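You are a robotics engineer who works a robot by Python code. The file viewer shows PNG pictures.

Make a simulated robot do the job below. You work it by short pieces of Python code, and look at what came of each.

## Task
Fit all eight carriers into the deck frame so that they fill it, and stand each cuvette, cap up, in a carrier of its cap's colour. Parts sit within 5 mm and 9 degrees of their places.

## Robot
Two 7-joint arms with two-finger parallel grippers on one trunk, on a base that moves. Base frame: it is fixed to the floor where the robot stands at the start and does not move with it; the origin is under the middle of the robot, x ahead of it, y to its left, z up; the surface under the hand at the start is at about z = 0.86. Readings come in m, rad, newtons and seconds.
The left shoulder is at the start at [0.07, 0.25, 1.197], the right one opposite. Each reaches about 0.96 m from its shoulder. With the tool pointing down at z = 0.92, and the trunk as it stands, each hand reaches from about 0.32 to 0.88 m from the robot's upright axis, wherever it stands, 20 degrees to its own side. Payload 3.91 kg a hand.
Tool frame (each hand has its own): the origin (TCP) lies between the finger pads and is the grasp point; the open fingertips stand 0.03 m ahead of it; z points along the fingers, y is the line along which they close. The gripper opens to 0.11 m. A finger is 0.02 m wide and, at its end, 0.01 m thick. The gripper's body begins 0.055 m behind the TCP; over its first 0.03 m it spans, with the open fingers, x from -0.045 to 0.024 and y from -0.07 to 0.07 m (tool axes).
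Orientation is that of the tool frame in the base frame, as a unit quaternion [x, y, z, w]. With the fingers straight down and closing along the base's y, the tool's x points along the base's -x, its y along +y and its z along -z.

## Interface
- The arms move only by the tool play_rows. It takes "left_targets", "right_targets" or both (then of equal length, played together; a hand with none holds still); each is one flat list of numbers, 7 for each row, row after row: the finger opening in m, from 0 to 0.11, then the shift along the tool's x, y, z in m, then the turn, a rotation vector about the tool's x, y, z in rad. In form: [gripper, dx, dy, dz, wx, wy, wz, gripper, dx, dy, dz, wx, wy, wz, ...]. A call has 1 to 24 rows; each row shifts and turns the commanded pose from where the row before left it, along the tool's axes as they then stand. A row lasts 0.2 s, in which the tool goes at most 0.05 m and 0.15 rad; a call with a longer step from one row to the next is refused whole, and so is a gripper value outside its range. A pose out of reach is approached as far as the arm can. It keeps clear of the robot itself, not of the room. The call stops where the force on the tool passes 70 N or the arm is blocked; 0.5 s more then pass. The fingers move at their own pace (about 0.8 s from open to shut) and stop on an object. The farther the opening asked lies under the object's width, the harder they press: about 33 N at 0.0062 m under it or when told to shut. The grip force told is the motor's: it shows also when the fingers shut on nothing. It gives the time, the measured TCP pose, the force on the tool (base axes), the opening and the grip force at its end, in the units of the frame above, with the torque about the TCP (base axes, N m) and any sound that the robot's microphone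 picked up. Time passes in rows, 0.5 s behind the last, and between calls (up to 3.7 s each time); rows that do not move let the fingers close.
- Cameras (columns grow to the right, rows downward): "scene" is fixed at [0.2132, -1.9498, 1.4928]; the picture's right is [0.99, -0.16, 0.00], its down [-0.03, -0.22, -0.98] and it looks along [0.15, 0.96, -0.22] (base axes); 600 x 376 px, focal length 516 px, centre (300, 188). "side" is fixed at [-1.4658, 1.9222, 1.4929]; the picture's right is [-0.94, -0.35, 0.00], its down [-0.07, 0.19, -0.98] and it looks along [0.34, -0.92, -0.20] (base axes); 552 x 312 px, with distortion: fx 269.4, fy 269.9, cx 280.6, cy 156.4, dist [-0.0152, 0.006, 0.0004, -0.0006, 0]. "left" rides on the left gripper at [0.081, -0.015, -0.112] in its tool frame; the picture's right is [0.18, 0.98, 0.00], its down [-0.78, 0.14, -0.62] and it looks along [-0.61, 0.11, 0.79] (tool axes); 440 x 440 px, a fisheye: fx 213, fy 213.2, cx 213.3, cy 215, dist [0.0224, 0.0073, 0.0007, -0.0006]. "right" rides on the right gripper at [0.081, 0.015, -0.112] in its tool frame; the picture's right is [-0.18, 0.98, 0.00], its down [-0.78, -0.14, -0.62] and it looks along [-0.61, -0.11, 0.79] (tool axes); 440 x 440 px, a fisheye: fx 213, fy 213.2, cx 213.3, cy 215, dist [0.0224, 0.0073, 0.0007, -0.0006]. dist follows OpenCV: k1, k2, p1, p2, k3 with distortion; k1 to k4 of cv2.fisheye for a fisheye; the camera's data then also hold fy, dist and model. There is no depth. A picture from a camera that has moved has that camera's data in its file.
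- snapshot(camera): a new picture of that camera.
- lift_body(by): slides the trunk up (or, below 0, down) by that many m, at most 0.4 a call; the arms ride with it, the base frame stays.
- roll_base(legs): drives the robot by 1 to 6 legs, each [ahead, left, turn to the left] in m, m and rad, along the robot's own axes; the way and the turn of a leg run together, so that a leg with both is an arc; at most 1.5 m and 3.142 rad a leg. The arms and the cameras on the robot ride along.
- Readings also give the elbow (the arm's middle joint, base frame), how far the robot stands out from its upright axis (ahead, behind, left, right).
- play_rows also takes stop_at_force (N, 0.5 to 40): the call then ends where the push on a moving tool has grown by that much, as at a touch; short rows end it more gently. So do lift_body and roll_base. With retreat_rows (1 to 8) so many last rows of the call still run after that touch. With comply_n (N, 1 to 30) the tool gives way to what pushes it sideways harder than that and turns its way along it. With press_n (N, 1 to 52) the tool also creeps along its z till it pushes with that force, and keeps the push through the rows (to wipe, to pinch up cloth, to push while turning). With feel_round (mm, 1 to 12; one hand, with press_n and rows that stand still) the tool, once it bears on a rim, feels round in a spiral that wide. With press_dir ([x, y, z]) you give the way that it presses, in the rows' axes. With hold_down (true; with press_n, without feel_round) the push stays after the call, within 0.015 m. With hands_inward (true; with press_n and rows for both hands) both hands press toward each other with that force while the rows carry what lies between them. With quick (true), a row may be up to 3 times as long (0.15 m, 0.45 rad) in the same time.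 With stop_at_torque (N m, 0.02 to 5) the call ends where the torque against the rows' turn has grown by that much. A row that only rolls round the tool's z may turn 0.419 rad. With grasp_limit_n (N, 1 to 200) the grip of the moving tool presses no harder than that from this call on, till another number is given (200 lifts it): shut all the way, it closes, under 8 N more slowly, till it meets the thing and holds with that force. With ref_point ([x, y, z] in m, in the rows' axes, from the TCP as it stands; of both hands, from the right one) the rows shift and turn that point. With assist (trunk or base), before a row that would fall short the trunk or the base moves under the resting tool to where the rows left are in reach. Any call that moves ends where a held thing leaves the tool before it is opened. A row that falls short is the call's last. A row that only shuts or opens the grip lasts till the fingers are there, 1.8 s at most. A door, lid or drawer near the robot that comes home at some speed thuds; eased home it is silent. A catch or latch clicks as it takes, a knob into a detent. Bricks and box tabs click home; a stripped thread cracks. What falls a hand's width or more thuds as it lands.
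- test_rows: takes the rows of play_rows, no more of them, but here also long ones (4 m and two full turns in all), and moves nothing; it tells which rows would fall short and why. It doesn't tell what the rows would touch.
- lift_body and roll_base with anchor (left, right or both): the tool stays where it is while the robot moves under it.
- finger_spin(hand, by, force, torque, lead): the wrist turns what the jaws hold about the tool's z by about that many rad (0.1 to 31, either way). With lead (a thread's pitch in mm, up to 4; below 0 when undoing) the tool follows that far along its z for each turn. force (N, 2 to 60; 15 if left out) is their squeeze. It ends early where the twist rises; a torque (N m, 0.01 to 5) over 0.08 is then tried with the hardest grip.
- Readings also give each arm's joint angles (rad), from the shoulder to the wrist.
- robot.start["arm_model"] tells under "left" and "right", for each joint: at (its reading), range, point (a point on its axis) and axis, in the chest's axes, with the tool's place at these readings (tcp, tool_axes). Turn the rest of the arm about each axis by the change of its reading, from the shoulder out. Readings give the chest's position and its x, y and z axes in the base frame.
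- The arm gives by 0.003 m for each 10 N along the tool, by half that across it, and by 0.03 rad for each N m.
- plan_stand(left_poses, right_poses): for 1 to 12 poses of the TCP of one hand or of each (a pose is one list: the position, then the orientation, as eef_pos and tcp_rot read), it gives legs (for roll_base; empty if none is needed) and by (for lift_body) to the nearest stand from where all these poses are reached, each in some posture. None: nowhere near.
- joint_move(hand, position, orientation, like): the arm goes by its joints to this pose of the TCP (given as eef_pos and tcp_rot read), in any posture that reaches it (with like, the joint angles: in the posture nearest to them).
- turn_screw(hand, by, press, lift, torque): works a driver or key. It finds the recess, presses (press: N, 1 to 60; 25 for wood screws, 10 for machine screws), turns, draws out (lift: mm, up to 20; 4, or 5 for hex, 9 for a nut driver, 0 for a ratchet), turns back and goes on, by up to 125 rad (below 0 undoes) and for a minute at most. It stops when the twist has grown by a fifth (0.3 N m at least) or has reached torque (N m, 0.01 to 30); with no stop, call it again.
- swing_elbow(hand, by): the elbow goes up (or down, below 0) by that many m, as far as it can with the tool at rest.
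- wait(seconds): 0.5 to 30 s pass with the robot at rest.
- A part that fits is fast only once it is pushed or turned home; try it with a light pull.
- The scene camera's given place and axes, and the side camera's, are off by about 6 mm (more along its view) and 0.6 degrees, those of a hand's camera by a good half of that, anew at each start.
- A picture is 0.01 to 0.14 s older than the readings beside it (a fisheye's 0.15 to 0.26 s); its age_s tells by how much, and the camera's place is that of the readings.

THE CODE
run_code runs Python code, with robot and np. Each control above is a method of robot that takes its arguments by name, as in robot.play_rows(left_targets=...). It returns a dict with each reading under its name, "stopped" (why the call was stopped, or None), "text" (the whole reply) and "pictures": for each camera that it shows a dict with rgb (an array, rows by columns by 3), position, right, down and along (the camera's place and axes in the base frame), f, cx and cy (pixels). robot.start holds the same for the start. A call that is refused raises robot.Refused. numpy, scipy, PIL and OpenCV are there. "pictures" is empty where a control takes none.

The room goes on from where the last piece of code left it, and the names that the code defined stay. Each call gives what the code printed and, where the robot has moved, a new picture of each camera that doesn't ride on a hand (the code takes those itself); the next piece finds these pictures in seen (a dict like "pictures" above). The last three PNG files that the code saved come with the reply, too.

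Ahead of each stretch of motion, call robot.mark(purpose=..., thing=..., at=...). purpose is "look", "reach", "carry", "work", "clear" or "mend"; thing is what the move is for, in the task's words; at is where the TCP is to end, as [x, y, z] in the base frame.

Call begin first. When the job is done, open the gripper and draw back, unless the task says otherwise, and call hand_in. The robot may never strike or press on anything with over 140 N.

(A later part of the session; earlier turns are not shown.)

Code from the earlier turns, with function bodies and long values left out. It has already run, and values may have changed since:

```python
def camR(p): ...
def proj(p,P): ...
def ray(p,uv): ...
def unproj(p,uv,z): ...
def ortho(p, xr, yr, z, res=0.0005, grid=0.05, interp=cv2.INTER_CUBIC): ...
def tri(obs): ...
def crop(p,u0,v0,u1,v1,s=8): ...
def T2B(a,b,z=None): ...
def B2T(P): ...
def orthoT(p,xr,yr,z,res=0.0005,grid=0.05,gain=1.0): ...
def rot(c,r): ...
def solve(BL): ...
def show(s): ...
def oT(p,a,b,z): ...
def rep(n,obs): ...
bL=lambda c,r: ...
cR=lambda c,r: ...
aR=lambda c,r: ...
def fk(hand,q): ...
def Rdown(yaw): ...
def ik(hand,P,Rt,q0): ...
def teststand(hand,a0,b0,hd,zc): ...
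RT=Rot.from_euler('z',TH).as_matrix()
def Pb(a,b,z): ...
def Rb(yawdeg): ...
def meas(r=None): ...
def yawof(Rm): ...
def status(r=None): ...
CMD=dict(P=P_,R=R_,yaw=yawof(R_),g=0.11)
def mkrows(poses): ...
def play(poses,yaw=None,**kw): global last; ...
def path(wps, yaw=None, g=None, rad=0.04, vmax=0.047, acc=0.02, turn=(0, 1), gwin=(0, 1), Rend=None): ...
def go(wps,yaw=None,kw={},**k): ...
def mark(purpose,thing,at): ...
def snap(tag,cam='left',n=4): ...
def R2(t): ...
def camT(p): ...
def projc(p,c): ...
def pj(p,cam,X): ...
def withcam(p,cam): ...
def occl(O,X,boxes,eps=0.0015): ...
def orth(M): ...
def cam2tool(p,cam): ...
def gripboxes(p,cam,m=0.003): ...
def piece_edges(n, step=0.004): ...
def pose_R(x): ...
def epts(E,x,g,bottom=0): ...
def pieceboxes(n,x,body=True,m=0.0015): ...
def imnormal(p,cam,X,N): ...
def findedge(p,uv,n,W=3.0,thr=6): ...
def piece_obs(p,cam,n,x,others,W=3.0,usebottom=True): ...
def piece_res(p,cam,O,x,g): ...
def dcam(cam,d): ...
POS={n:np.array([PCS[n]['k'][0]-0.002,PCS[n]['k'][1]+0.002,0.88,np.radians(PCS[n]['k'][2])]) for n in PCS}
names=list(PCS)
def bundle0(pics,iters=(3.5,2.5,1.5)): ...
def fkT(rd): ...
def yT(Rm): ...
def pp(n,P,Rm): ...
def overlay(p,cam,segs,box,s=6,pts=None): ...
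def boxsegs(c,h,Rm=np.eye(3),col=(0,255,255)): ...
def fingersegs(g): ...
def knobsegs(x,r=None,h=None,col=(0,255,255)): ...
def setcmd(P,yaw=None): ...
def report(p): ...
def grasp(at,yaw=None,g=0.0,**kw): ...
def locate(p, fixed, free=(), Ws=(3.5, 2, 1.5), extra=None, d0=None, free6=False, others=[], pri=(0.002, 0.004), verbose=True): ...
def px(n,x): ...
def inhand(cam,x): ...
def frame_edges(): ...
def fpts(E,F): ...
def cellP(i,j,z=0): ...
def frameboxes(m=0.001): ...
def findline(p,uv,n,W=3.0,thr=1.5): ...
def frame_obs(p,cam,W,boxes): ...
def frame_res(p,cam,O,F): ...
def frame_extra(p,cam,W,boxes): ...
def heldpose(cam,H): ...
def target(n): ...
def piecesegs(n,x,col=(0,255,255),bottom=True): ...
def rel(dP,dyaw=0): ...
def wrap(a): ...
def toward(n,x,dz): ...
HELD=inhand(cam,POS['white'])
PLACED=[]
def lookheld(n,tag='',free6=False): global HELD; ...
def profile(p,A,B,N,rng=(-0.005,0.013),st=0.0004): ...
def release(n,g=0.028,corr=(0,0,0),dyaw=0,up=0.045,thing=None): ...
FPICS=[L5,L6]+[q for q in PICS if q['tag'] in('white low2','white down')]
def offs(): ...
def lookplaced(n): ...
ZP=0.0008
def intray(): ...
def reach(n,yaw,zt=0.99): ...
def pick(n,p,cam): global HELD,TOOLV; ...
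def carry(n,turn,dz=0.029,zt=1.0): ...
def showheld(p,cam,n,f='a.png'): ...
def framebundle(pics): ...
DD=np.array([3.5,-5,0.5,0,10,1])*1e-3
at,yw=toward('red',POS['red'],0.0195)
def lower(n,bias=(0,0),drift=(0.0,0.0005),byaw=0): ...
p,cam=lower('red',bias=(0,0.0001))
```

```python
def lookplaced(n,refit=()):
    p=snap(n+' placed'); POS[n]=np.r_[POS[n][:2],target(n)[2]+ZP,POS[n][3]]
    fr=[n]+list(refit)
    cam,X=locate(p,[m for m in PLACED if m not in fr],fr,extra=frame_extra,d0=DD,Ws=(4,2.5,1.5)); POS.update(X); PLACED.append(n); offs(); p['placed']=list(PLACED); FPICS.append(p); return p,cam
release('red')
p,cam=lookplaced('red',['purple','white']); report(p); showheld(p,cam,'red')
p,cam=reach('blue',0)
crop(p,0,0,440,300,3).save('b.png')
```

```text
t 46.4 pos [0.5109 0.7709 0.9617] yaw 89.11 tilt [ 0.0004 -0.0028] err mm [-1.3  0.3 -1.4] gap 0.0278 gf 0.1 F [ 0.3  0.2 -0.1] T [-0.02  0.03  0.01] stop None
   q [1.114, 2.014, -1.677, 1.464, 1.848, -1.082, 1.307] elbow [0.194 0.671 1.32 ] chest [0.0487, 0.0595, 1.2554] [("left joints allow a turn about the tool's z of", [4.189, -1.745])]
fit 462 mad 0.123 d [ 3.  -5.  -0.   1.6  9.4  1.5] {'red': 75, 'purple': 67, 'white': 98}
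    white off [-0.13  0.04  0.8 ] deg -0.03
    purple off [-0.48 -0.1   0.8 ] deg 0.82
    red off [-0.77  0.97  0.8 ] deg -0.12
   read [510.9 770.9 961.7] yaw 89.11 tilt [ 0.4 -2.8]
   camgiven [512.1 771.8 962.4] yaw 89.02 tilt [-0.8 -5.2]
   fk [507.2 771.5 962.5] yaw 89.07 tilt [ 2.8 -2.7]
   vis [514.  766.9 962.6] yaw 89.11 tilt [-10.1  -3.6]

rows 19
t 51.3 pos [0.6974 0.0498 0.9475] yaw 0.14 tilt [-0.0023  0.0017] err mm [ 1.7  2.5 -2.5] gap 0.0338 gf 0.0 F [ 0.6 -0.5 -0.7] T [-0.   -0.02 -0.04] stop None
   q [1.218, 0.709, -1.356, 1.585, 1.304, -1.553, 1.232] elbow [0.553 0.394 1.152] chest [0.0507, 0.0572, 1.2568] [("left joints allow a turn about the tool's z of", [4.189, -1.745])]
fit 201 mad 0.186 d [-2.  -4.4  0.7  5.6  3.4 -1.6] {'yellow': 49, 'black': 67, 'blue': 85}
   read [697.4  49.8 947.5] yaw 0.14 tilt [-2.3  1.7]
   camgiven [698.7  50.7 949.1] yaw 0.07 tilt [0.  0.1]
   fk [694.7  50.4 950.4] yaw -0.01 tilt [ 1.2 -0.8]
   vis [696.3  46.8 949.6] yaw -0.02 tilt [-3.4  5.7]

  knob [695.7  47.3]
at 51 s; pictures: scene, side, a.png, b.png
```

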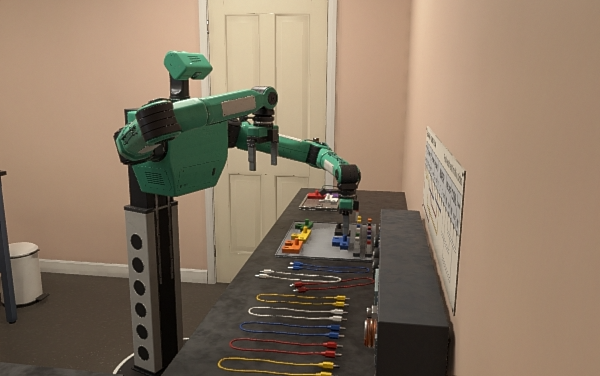

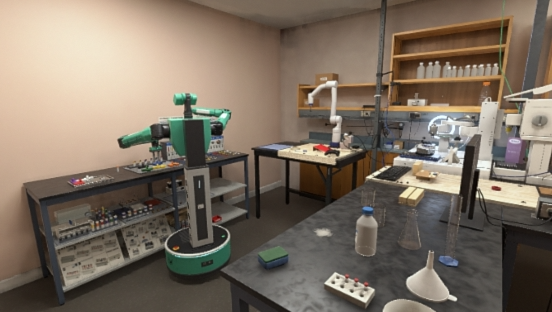

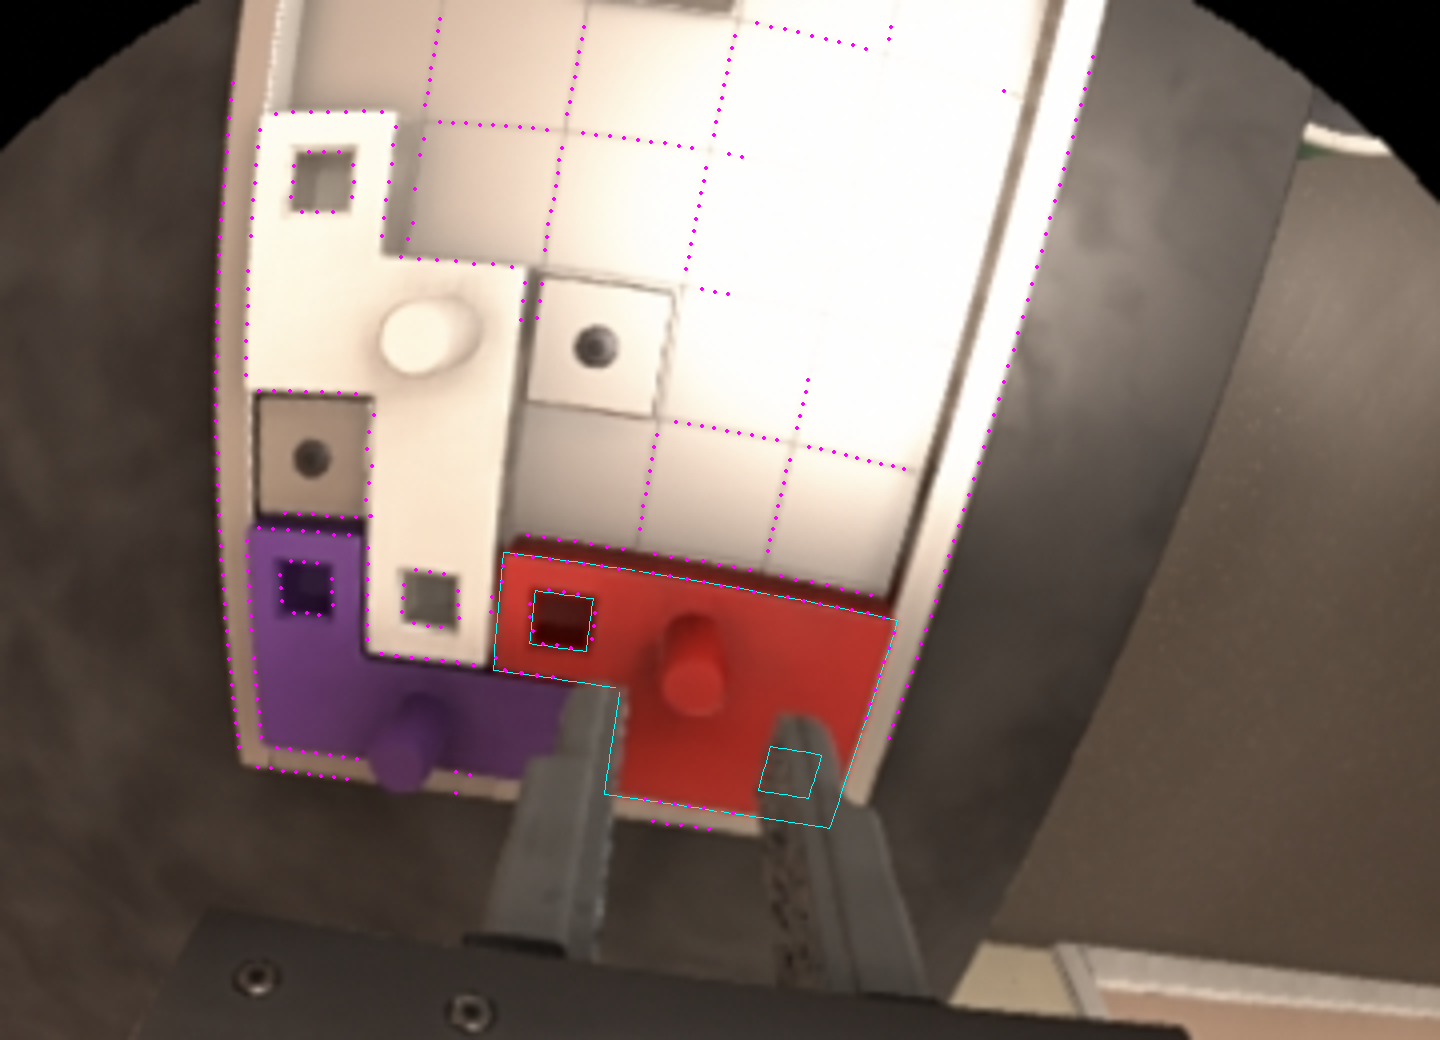

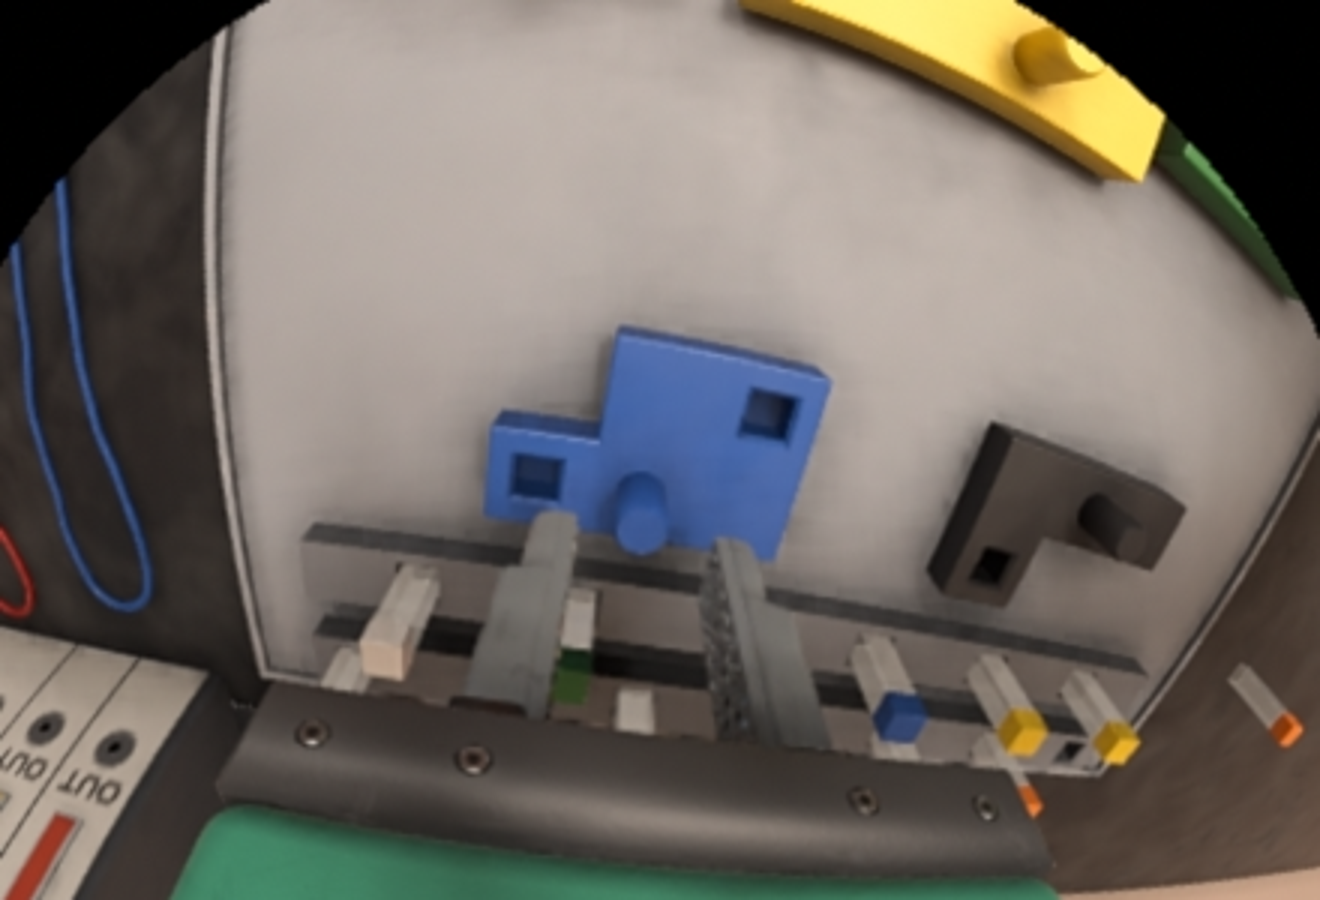

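```python
BIAS={n:np.zeros(3) for n in names}; BIAS['blue']=np.array([-0.0003,0.0005,0])
def toward(n,x,dz):
    t=target(n); return rel(t[:3]+BIAS[n]+[0,0,dz]-x[:3],np.degrees(wrap(t[3]-x[3])))
OFFF=np.array([-0.0018,0.0038,0.0003])
p,cam=pick('blue',p,cam)
carry('blue',90,dz=0.025)
p,cam=lookheld('blue',' low')
showheld(p,cam,'blue')
```

```text
t 52.8 pos [0.6962 0.0512 0.9148] yaw 0.14 tilt [-0.0023  0.0017] err mm [ 1.2  3.4 -1.8] gap 0.0151 gf 33.2 F [-0.7  0.7  1.7] T [-0.04 -0.02  0.  ] stop None
   q [1.192, 0.702, -1.395, 1.56, 1.283, -1.494, 1.229] elbow [0.551 0.392 1.142] chest [0.0509, 0.0581, 1.2545] [("left joints allow a turn about the tool's z of", [4.189, -1.745])]
fit 198 mad 0.132 d [-2.5 -3.7 -0.2  7.1 -2.7  0.5] {'yellow': 13, 'black': 89, 'blue': 96}
   before [695.65  47.32 881.48] yaw -0.15 []
   after [695.44  48.33 881.48] yaw 0.37 []
   read [696.2  51.2 914.8] yaw 0.14 tilt [-2.3  1.7]
   camgiven [696.9  50.4 916.8] yaw -0.02 tilt [-3.   1.4]
   fk [694.   51.9 916.6] yaw 0.15 tilt [1.5 0.1]
   vis [694.7  47.5 916.9] yaw 0.01 tilt [-0.3  8.5]

rows 20
t 57.9 pos [0.513  0.7383 0.9399] yaw 88.70 tilt [-0.006  0.002] err mm [ 0.6  1.6 -3.2] gap 0.0151 gf 33.2 F [ 0.4 -0.5 -1. ] T [-0.02 -0.02  0.04] stop None
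   q [1.112, 2.002, -1.709, 1.555, 1.794, -1.028, 1.407] elbow [0.2   0.673 1.322] chest [0.0494, 0.0591, 1.256] [("left joints allow a turn about the tool's z of", [4.363, -1.571])]
fit 375 mad 0.122 d [ 3.8 -1.6  2.7 -4.3  7.7  2.9] {'white': 110, 'purple': 48, 'red': 4}
   pred [514.59 735.47 907.62] yaw 89.04 [-1.7  4.5]
   fit6 [514.54 735.52 907.56] yaw 88.93 [-5.2  3.2]
   fit3 [514.54 735.5  907.62] yaw 88.95 [-1.7  4.5]
   off mm [ 1.19  1.81 25.16] deg 0.02 94
   read [513.  738.3 939.9] yaw 88.70 tilt [-6.  2.]
   camgiven [512.9 737.  940.6] yaw 88.51 tilt [-5.3  2.5]
   fk [509.  737.7 941.1] yaw 88.61 tilt [-2.4  2.1]
   vis [515.6 734.9 943. ] yaw 88.68 tilt [-12.6  -2.3]
at 58 s; pictures: scene, side, a.png
```

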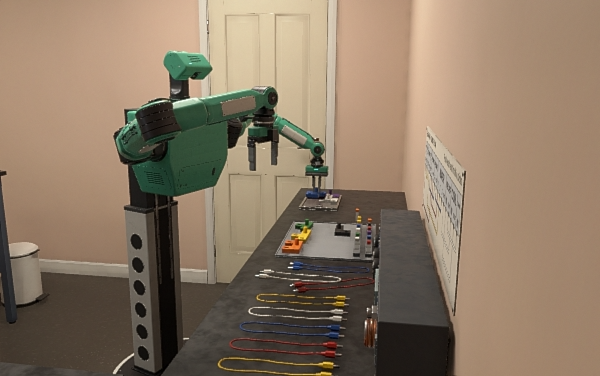

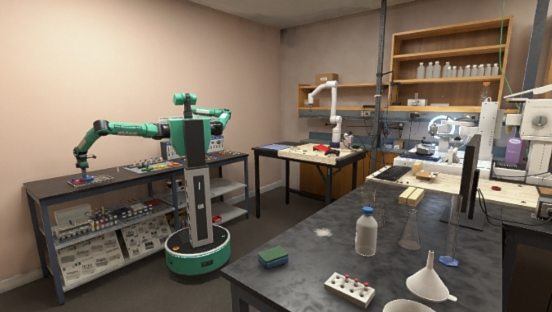

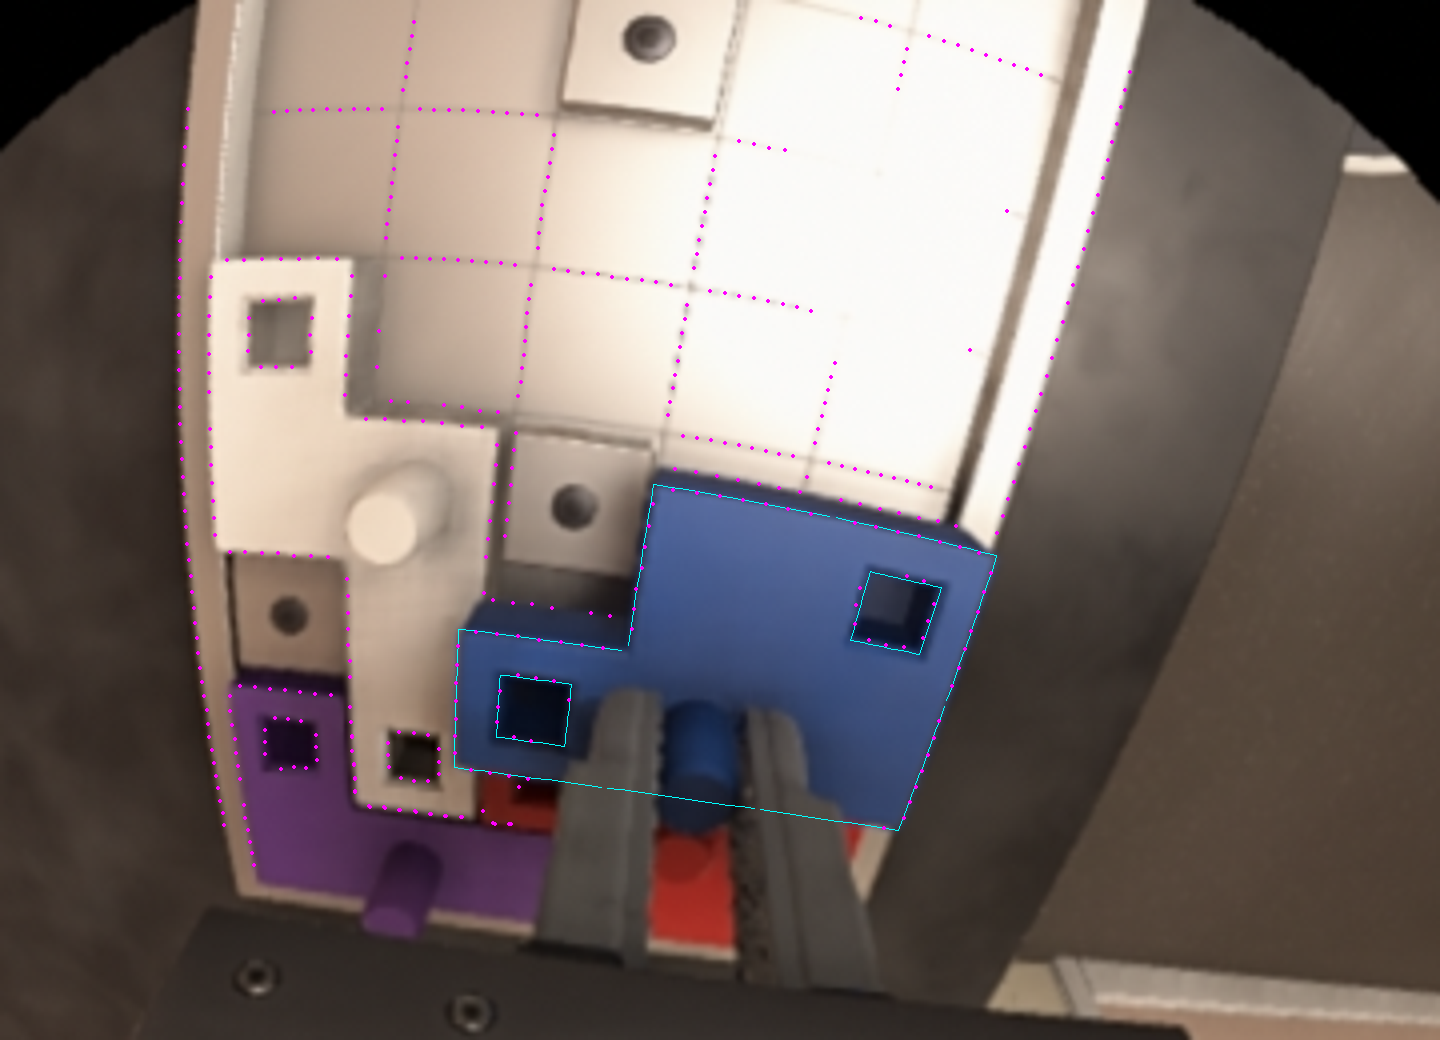

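```python
def settle(n,tol=0.0014,dz=0.0195):
    at,yw=toward(n,POS[n],dz); go([at],yaw=yw,acc=0.003)
    p,cam=lookheld(n,' low2')
    e=POS[n][:2]-target(n)[:2]-BIAS[n][:2]
    if np.abs(e).max()<tol and abs(wrap(POS[n][3]-target(n)[3]))<0.012: p,cam=lower(n,drift=(0,0))
    showheld(p,cam,n); return p,cam
p,cam=settle('blue')
```

```text
rows 3
t 59.7 pos [0.5101 0.7371 0.9348] yaw 88.70 tilt [-0.006  0.002] err mm [-0.8  1.6 -2.7] gap 0.0151 gf 33.0 F [ 0.1 -0.6 -0.6] T [ 0.03 -0.01  0.02] stop None
   q [1.11, 1.998, -1.721, 1.559, 1.796, -1.014, 1.41] elbow [0.199 0.673 1.32 ] chest [0.0493, 0.0591, 1.256] [("left joints allow a turn about the tool's z of", [4.363, -1.571])]
fit 400 mad 0.134 d [ 2.  -5.3 -0.8 -2.2  6.7  1.5] {'white': 107, 'purple': 47, 'red': 12}
   pred [512.53 732.18 901.96] yaw 89.07 [0.1 5.7]
   fit6 [512.57 732.23 901.82] yaw 89.15 [-6.1 13.3]
   fit3 [512.48 732.18 901.96] yaw 89.04 [0.1 5.7]
   off mm [-0.88 -1.51 19.5 ] deg 0.11 94
   read [510.1 737.1 934.8] yaw 88.70 tilt [-6.  2.]
   camgiven [512.5 737.  938.3] yaw 88.63 tilt [-7.5  2.1]
   fk [507.7 735.1 935.7] yaw 88.57 tilt [-3.3 -0.8]
   vis [513.5 731.5 937.3] yaw 88.72 tilt [-13.1  -0.1]
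at 60 s; pictures: scene, side, a.png
```

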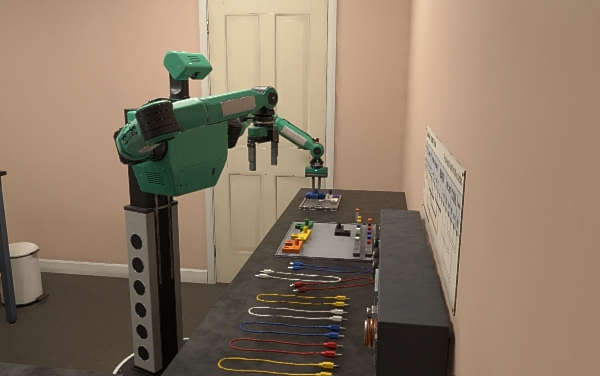

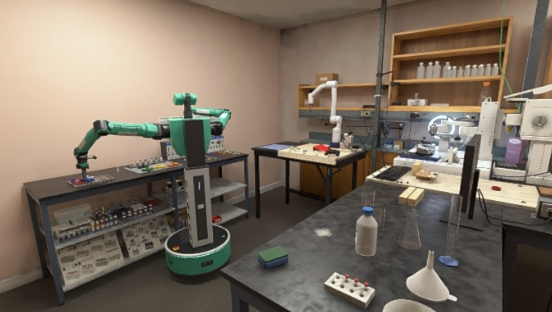

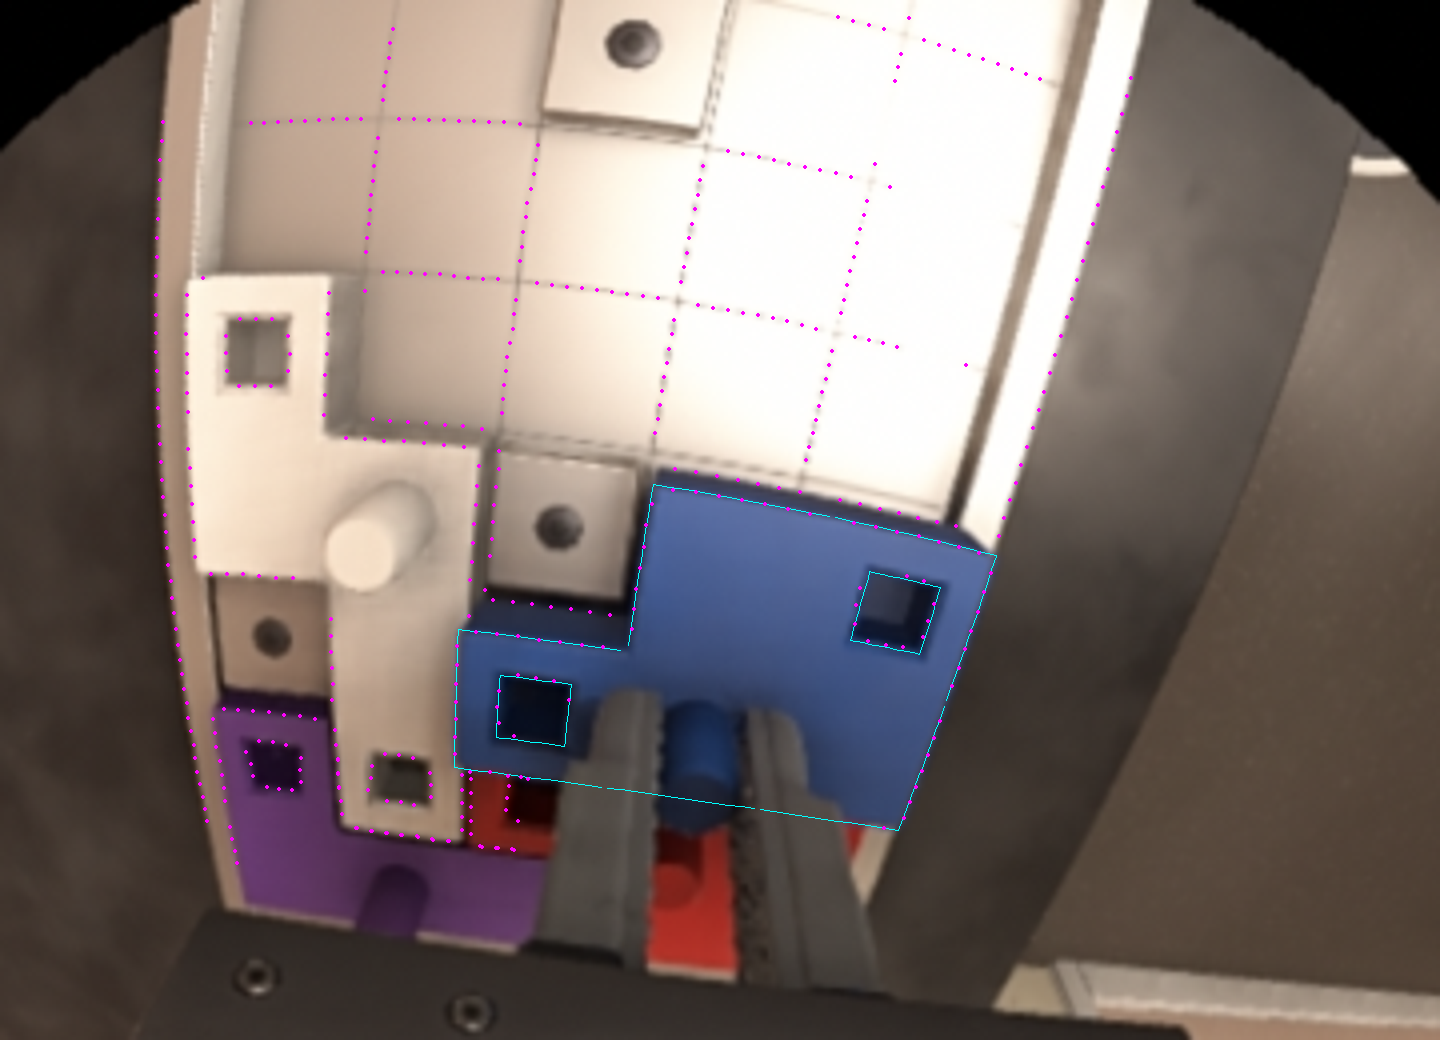

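```python
p,cam=lower('blue',drift=(0,0),bias=(0.0001,-0.0001))
showheld(p,cam,'blue')
```

```text
t 62.1 pos [0.5122 0.7391 0.9159] yaw 88.54 tilt [-0.004 -0.002] err mm [ 0.7  1.8 -2.2] gap 0.0151 gf 33.2 F [-0.9  0.   0.2] T [-0.03 -0.05 -0.03] stop stopped in row 7 (left hand): the force on the tool changed by as much as was asked; the commanded pose now lies on the row's line, as far along as the tool got
   q [1.112, 1.97, -1.766, 1.529, 1.813, -0.967, 1.395] elbow [0.208 0.672 1.317] chest [0.0492, 0.0589, 1.2559] [("left joints allow a turn about the tool's z of", [4.363, -1.571]), ('stopped in row 7 (left hand)', "the force on the tool changed by as much as was asked; the commanded pose now lies on the row's line, as far along as the tool got")]
fit 419 mad 0.171 d [ 2.4 -4.6  1.  -2.9  6.2  0.6] {'white': 122, 'purple': 42, 'red': 20}
   pred [513.86 734.47 883.5 ] yaw 89.12 [-4.9 -0.8]
   fit6 [514.76 734.55 884.  ] yaw 89.80 [-2.4 47.6]
   fit3 [514.01 734.58 883.5 ] yaw 88.99 [-4.9 -0.8]
   off mm [0.66 0.89 1.04] deg 0.07 95
   read [512.2 739.1 915.9] yaw 88.54 tilt [-4. -2.]
   camgiven [513.  738.9 918. ] yaw 88.72 tilt [-1.4 -2.1]
   fk [509.5 738.  917.5] yaw 88.66 tilt [ 2.9 -2.9]
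   vis [514.7 734.  918.9] yaw 88.75 tilt [-7.6 -5.5]
at 62 s; pictures: scene, side, a.png
```

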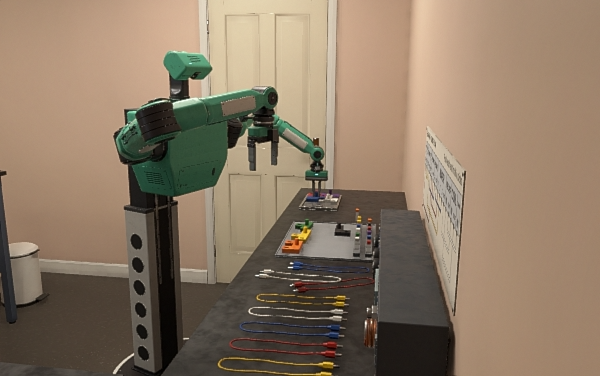

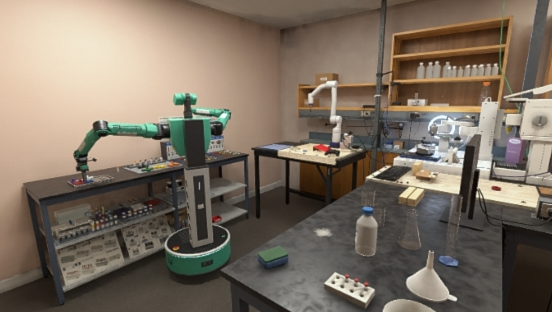

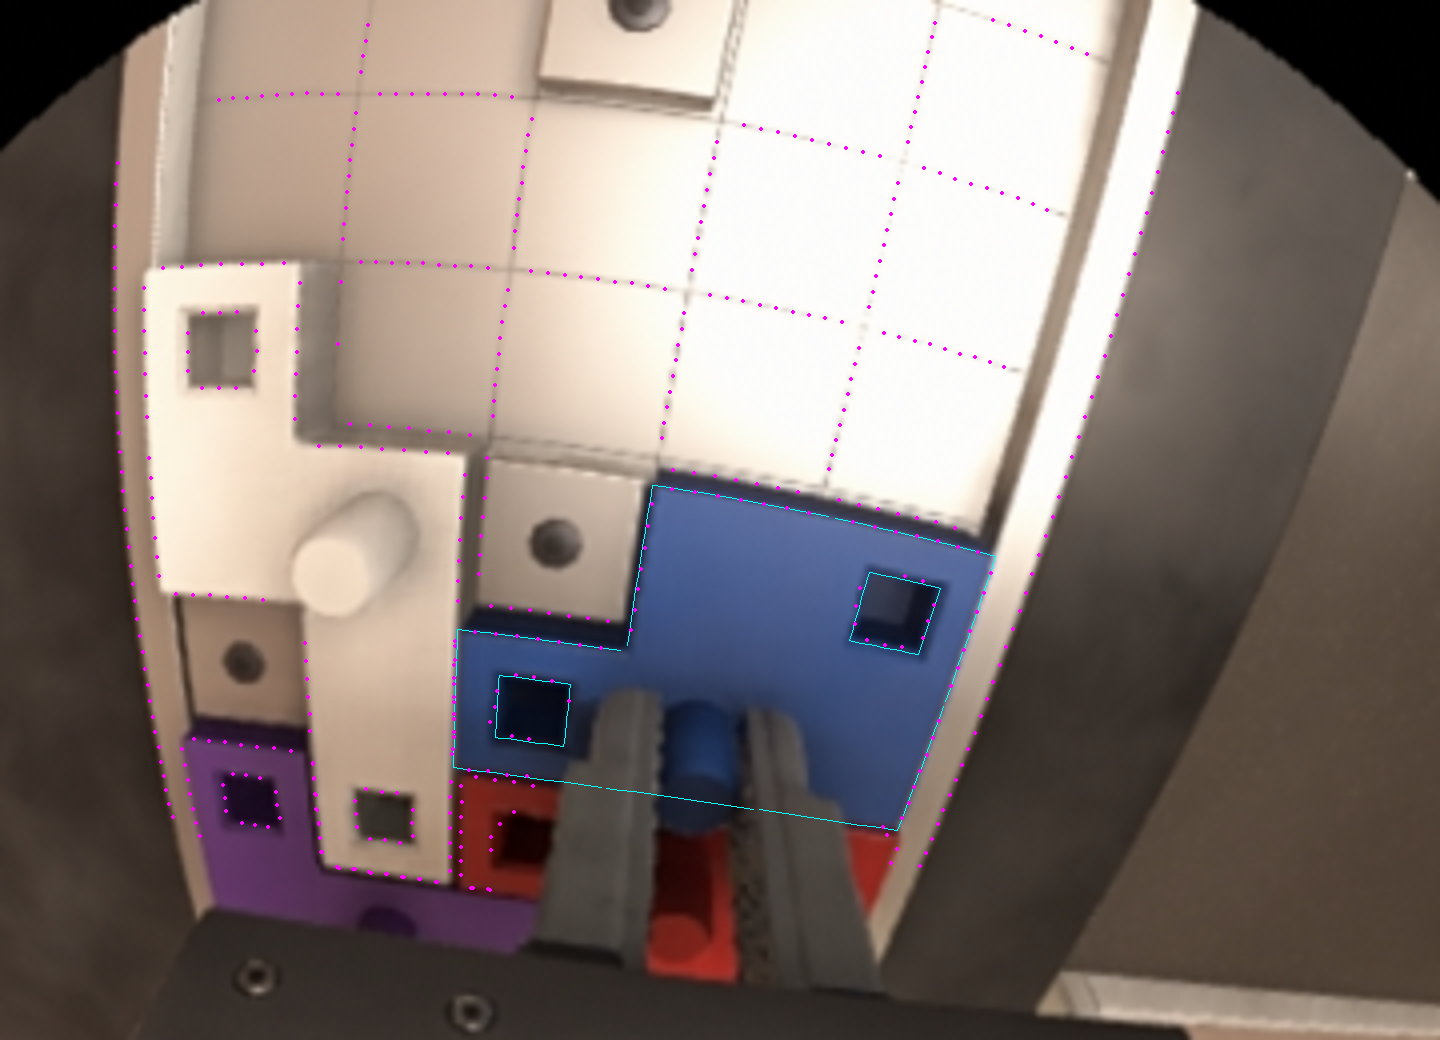

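```python
DD=np.array([3,-4.5,1,-2,8,1])*1e-3
release('blue')
p,cam=lookplaced('blue',['white']); report(p); showheld(p,cam,'blue')
DT=np.array([2.5,-2.5,0.7,-1,5,0])*1e-3
p,cam=reach('yellow',70)
crop(p,0,0,440,300,3).save('b.png')
```

```text
t 63.6 pos [0.5119 0.7395 0.9617] yaw 88.53 tilt [-0.0052 -0.0036] err mm [ 0.4  2.1 -2.3] gap 0.0276 gf 0.0 F [0.3 0.5 0.3] T [-0.    0.01  0.02] stop None
   q [1.096, 2.026, -1.655, 1.564, 1.808, -1.068, 1.396] elbow [0.192 0.669 1.328] chest [0.0491, 0.059, 1.256] [("left joints allow a turn about the tool's z of", [4.363, -1.571])]
fit 452 mad 0.133 d [ 3.  -5.3  0.9 -0.9  8.3  2.4] {'purple': 54, 'red': 18, 'blue': 69, 'white': 85}
    white off [-0.13  0.02  0.8 ] deg -0.04
    purple off [-0.48 -0.1   0.8 ] deg 0.82
    red off [-0.77  0.97  0.8 ] deg -0.12
    blue off [0.23 0.81 0.8 ] deg 0.29
   read [511.9 739.5 961.7] yaw 88.53 tilt [-5.2 -3.6]
   camgiven [513.6 739.8 962.4] yaw 88.58 tilt [-3.3 -3.3]
   fk [509.4 738.8 962.1] yaw 88.58 tilt [ 0.7 -3.2]
   vis [515.5 734.4 963.3] yaw 88.72 tilt [-11.6  -4.3]

rows 16
t 67.2 pos [0.5369 0.1267 0.9493] yaw 70.22 tilt [0.0014 0.0014] err mm [-0.6 -0.1 -0.7] gap 0.0338 gf 0.0 F [ 0.1 -0.5  0.3] T [-0.06  0.    0.02] stop None
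   q [1.089, 0.984, -1.349, 2.168, 1.246, -1.562, 2.765] elbow [0.499 0.495 1.151] chest [0.0495, 0.0581, 1.2579] [("left joints allow a turn about the tool's z of", [5.76, -0.175])]
fit 169 mad 0.132 d [ 1.9 -3.2  2.2  0.   9.9  1. ] {'orange': 37, 'yellow': 100, 'black': 32}
   read [536.9 126.7 949.3] yaw 70.22 tilt [1.4 1.4]
   camgiven [537.9 126.9 951.7] yaw 70.30 tilt [-0.1 -1.5]
   fk [533.3 126.7 953.6] yaw 70.29 tilt [ 5.4 -3. ]
   vis [538.7 123.6 953.8] yaw 70.35 tilt [-9.9 -1.4]

  knob [537.6 126.8]
at 67 s; pictures: scene, side, a.png, b.png
```

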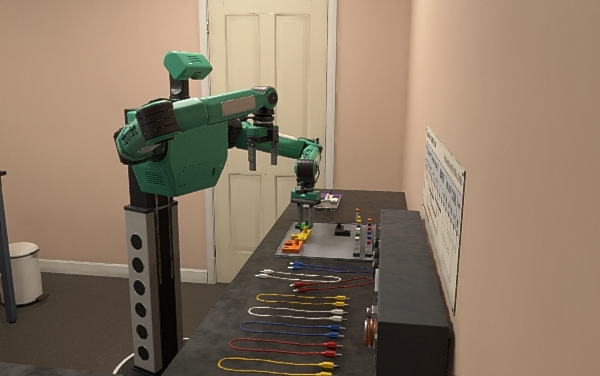

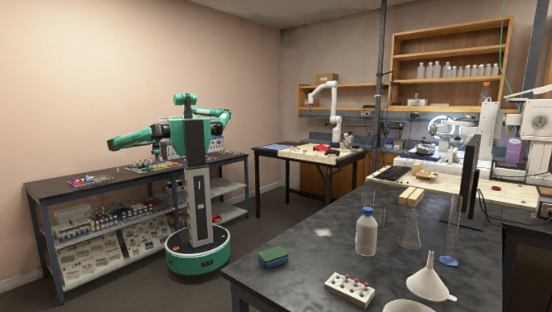

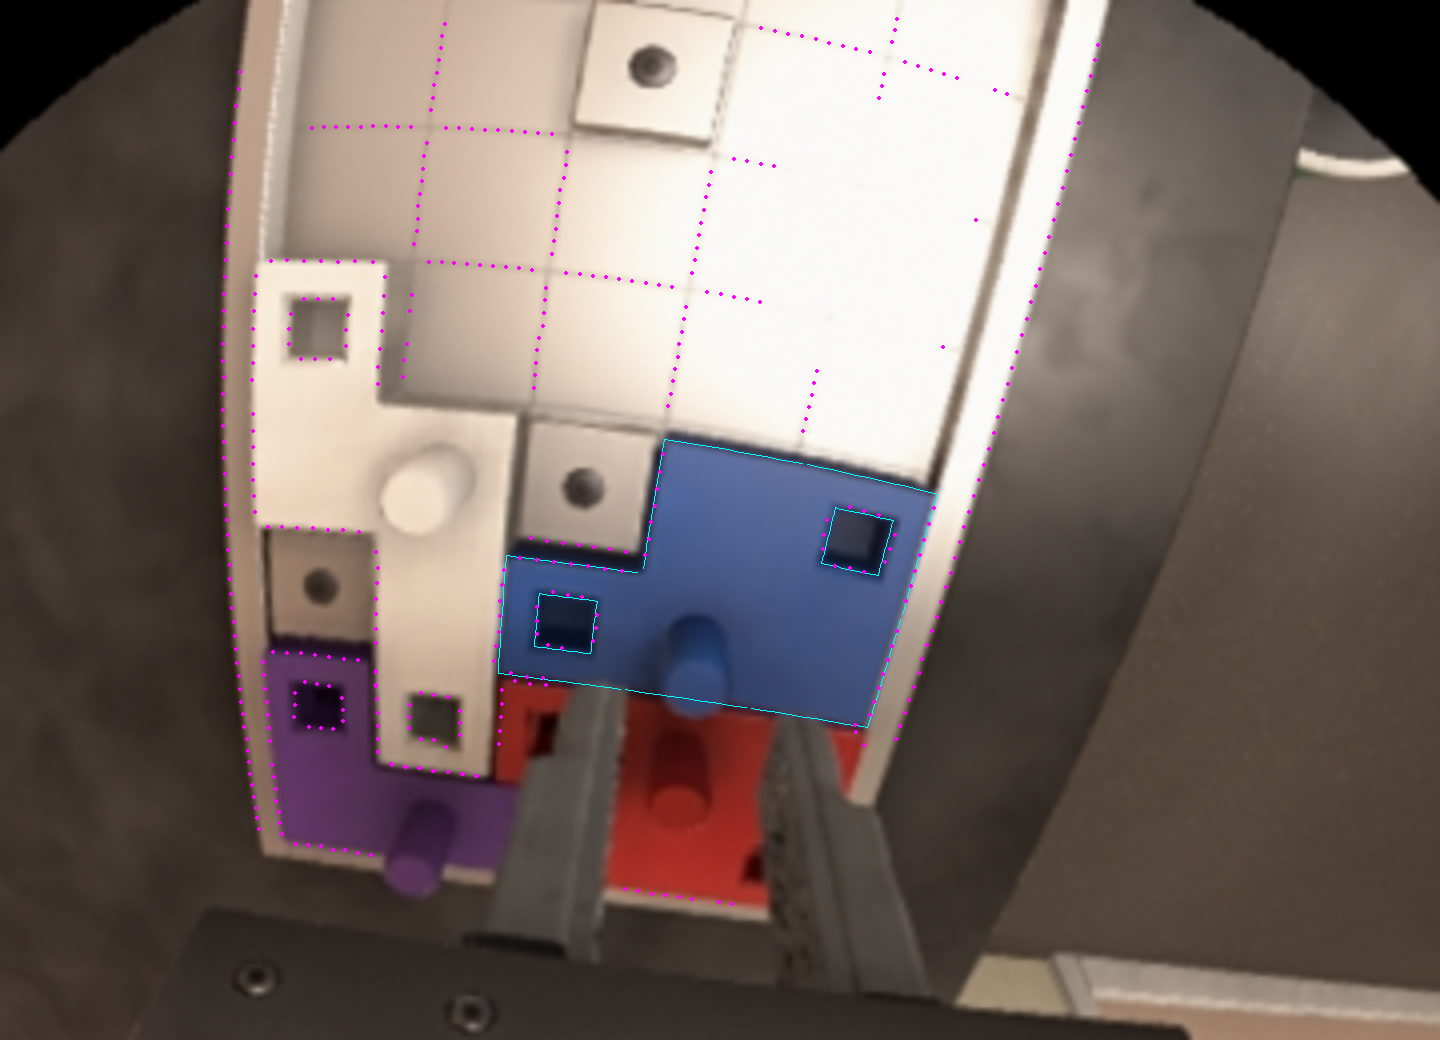

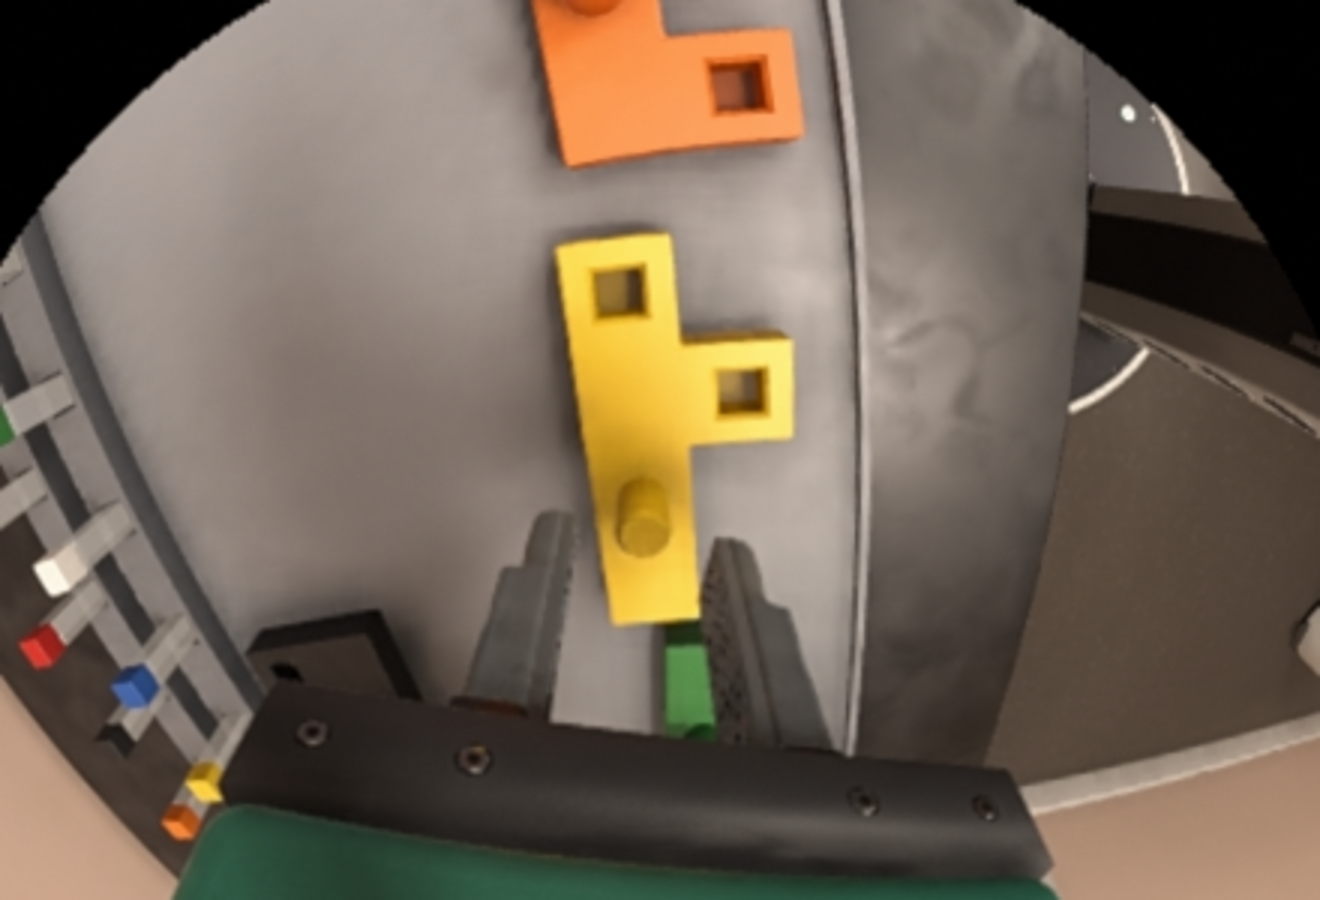

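```python
def pick(n,p,cam,w=0.6):
    global HELD,TOOLV
    P,Rt=cam2tool(p,cam); x=POS[n]; at=np.array([x[0],x[1],0.9162])+w*(B2T(CMD['P'])-P); assert np.hypot(*(x[:2]-P[:2]))<0.007
    r=grasp(at); assert 0.012<r['left_finger_gap']<0.018 and not r['stopped']
    q=snap(n+' held'); cam,X=locate(q,intray(),d0=p['d'],Ws=(4,2.5))
    cam,X=locate(q,[m for m in intray() if m!=n],[n],d0=q['d'],Ws=(2.5,1.5)); px('before',x); px('after',X[n]); report(q)
    POS[n]=X[n]; HELD=inhand(cam,X[n]); TOOLV=cam2tool(q,cam); return q,cam
def carrylong(n,turn,dz=0.055):
    t=target(n); x=POS[n]; dy=np.radians(turn)+wrap(t[3]-x[3]-np.radians(turn))
    at=t[:3]+BIAS[n]+[0,0,dz]+R2(dy)@(TOOLV[0]-x[:3])+OFFF; q=B2T(CMD['P']); y0=CMD['yaw']
    mark('carry',n+' carrier',at-[0,0,dz])
    w=np.r_[0,0,0.5,np.ones(21)]; fy=np.cumsum(w)/w.sum(); assert abs(dy)/w.sum()<0.1495
    u=np.clip((np.arange(1,25)-2.5)/20.5,0,1); fx=u*u*(3-2*u)
    zs=np.interp(np.arange(1,25),[1,2,3,4,5,19,21,24],q[2]+np.array([0.014,0.048,0.07,0.08,0.084,0.084,0.077,at[2]-q[2]]))
    ps=[(RT@np.r_[q[:2]+(at-q)[:2]*fx[k],zs[k]],Rb(y0+np.degrees(dy)*fy[k]),0.0) for k in range(24)]
    print(robot.test_rows(left_targets=mkrows(ps))['text'][:300])
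    return play(ps,yaw=y0+np.degrees(dy))
def report(p):
    P,Rm=meas(p['rd']); pp('read',RT.T@P,RT.T@Rm); V=cam2tool(p,dcam(camT(p),p['d'])); pp('vis',*V); print('   cmd-vis',np.round((B2T(p['cmd']['P'])-V[0])*1000,1),'yaw %.2f'%np.degrees(wrap(np.radians(p['cmd']['yaw']-yT(V[1])))))
BIAS['yellow']=np.array([-0.0003,0.0,0]); OFFF=np.array([0.0,0.001,0.0005])
p,cam=pick('yellow',p,cam)
carrylong('yellow',-180)
DD=np.array([0,-1,1,0,0,0])*1e-3
p,cam=lookheld('yellow',' high')
showheld(p,cam,'yellow')
```

```text
t 68.8 pos [0.5371 0.1281 0.9145] yaw 70.22 tilt [0.0029 0.0028] err mm [ 0.2 -0.6  0.6] gap 0.0148 gf 33.4 F [-0.4 -1.1  3.6] T [ 0.09  0.01 -0.03] stop None
   q [1.028, 0.977, -1.375, 2.135, 1.175, -1.51, 2.749] elbow [0.497 0.496 1.138] chest [0.0492, 0.0577, 1.2579] [("left joints allow a turn about the tool's z of", [5.76, -0.349])]
fit 97 mad 0.185 d [ 3.6 -2.6  1.4  1.7  9.5 -0.1] {'orange': 21, 'yellow': 76}
fit 97 mad 0.170 d [ 3.7 -2.9  1.4  2.6  9.9 -1.2] {'orange': 21, 'yellow': 76}
   before [537.56 126.83 881.48] yaw -3.59 []
   after [537.59 126.71 881.48] yaw -3.49 []
   read [537.1 128.1 914.5] yaw 70.22 tilt [2.9 2.8]
   vis [538.4 126.  916.2] yaw 70.18 tilt [-9.5  2.6]
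   cmd-vis [-1.5  2.8 -2.2] yaw -0.18
every row is in reach
t 74.0 pos [0.4786 0.6091 0.9713] yaw -107.47 tilt [-0.0071  0.0014] err mm [ 0.8  1.1 -1.3] gap 0.0146 gf 32.6 F [ 0.4 -0.4 -1.1] T [-0.04 -0.01  0.01] stop None
   q [1.082, 2.117, -1.606, 1.997, 1.62, -1.056, -1.632] elbow [0.16  0.667 1.347] chest [0.0499, 0.0613, 1.2563] [("left joints allow a turn about the tool's z of", [1.222, -4.538])]
fit 389 mad 0.126 d [-0.7 -1.1  1.5 -9.4 -8.1 23.1] {'white': 88, 'red': 11, 'blue': 73}
   pred [480.27 608.18 940.07] yaw -179.86 [-5.4  6.2]
   fit6 [480.34 608.03 940.23] yaw -179.63 [ 1.4 23.4]
   fit3 [480.45 608.08 940.07] yaw -179.51 [-5.4  6.2]
   off mm [ 1.49  1.77 57.61] deg 1.56 73
   read [478.6 609.1 971.3] yaw -107.47 tilt [-7.1  1.4]
   vis [479.5 609.1 974.7] yaw -106.17 tilt [ 4.1 -7.8]
   cmd-vis [-1.7 -1.1 -2.1] yaw -1.42
at 74 s; pictures: scene, side, a.png
```

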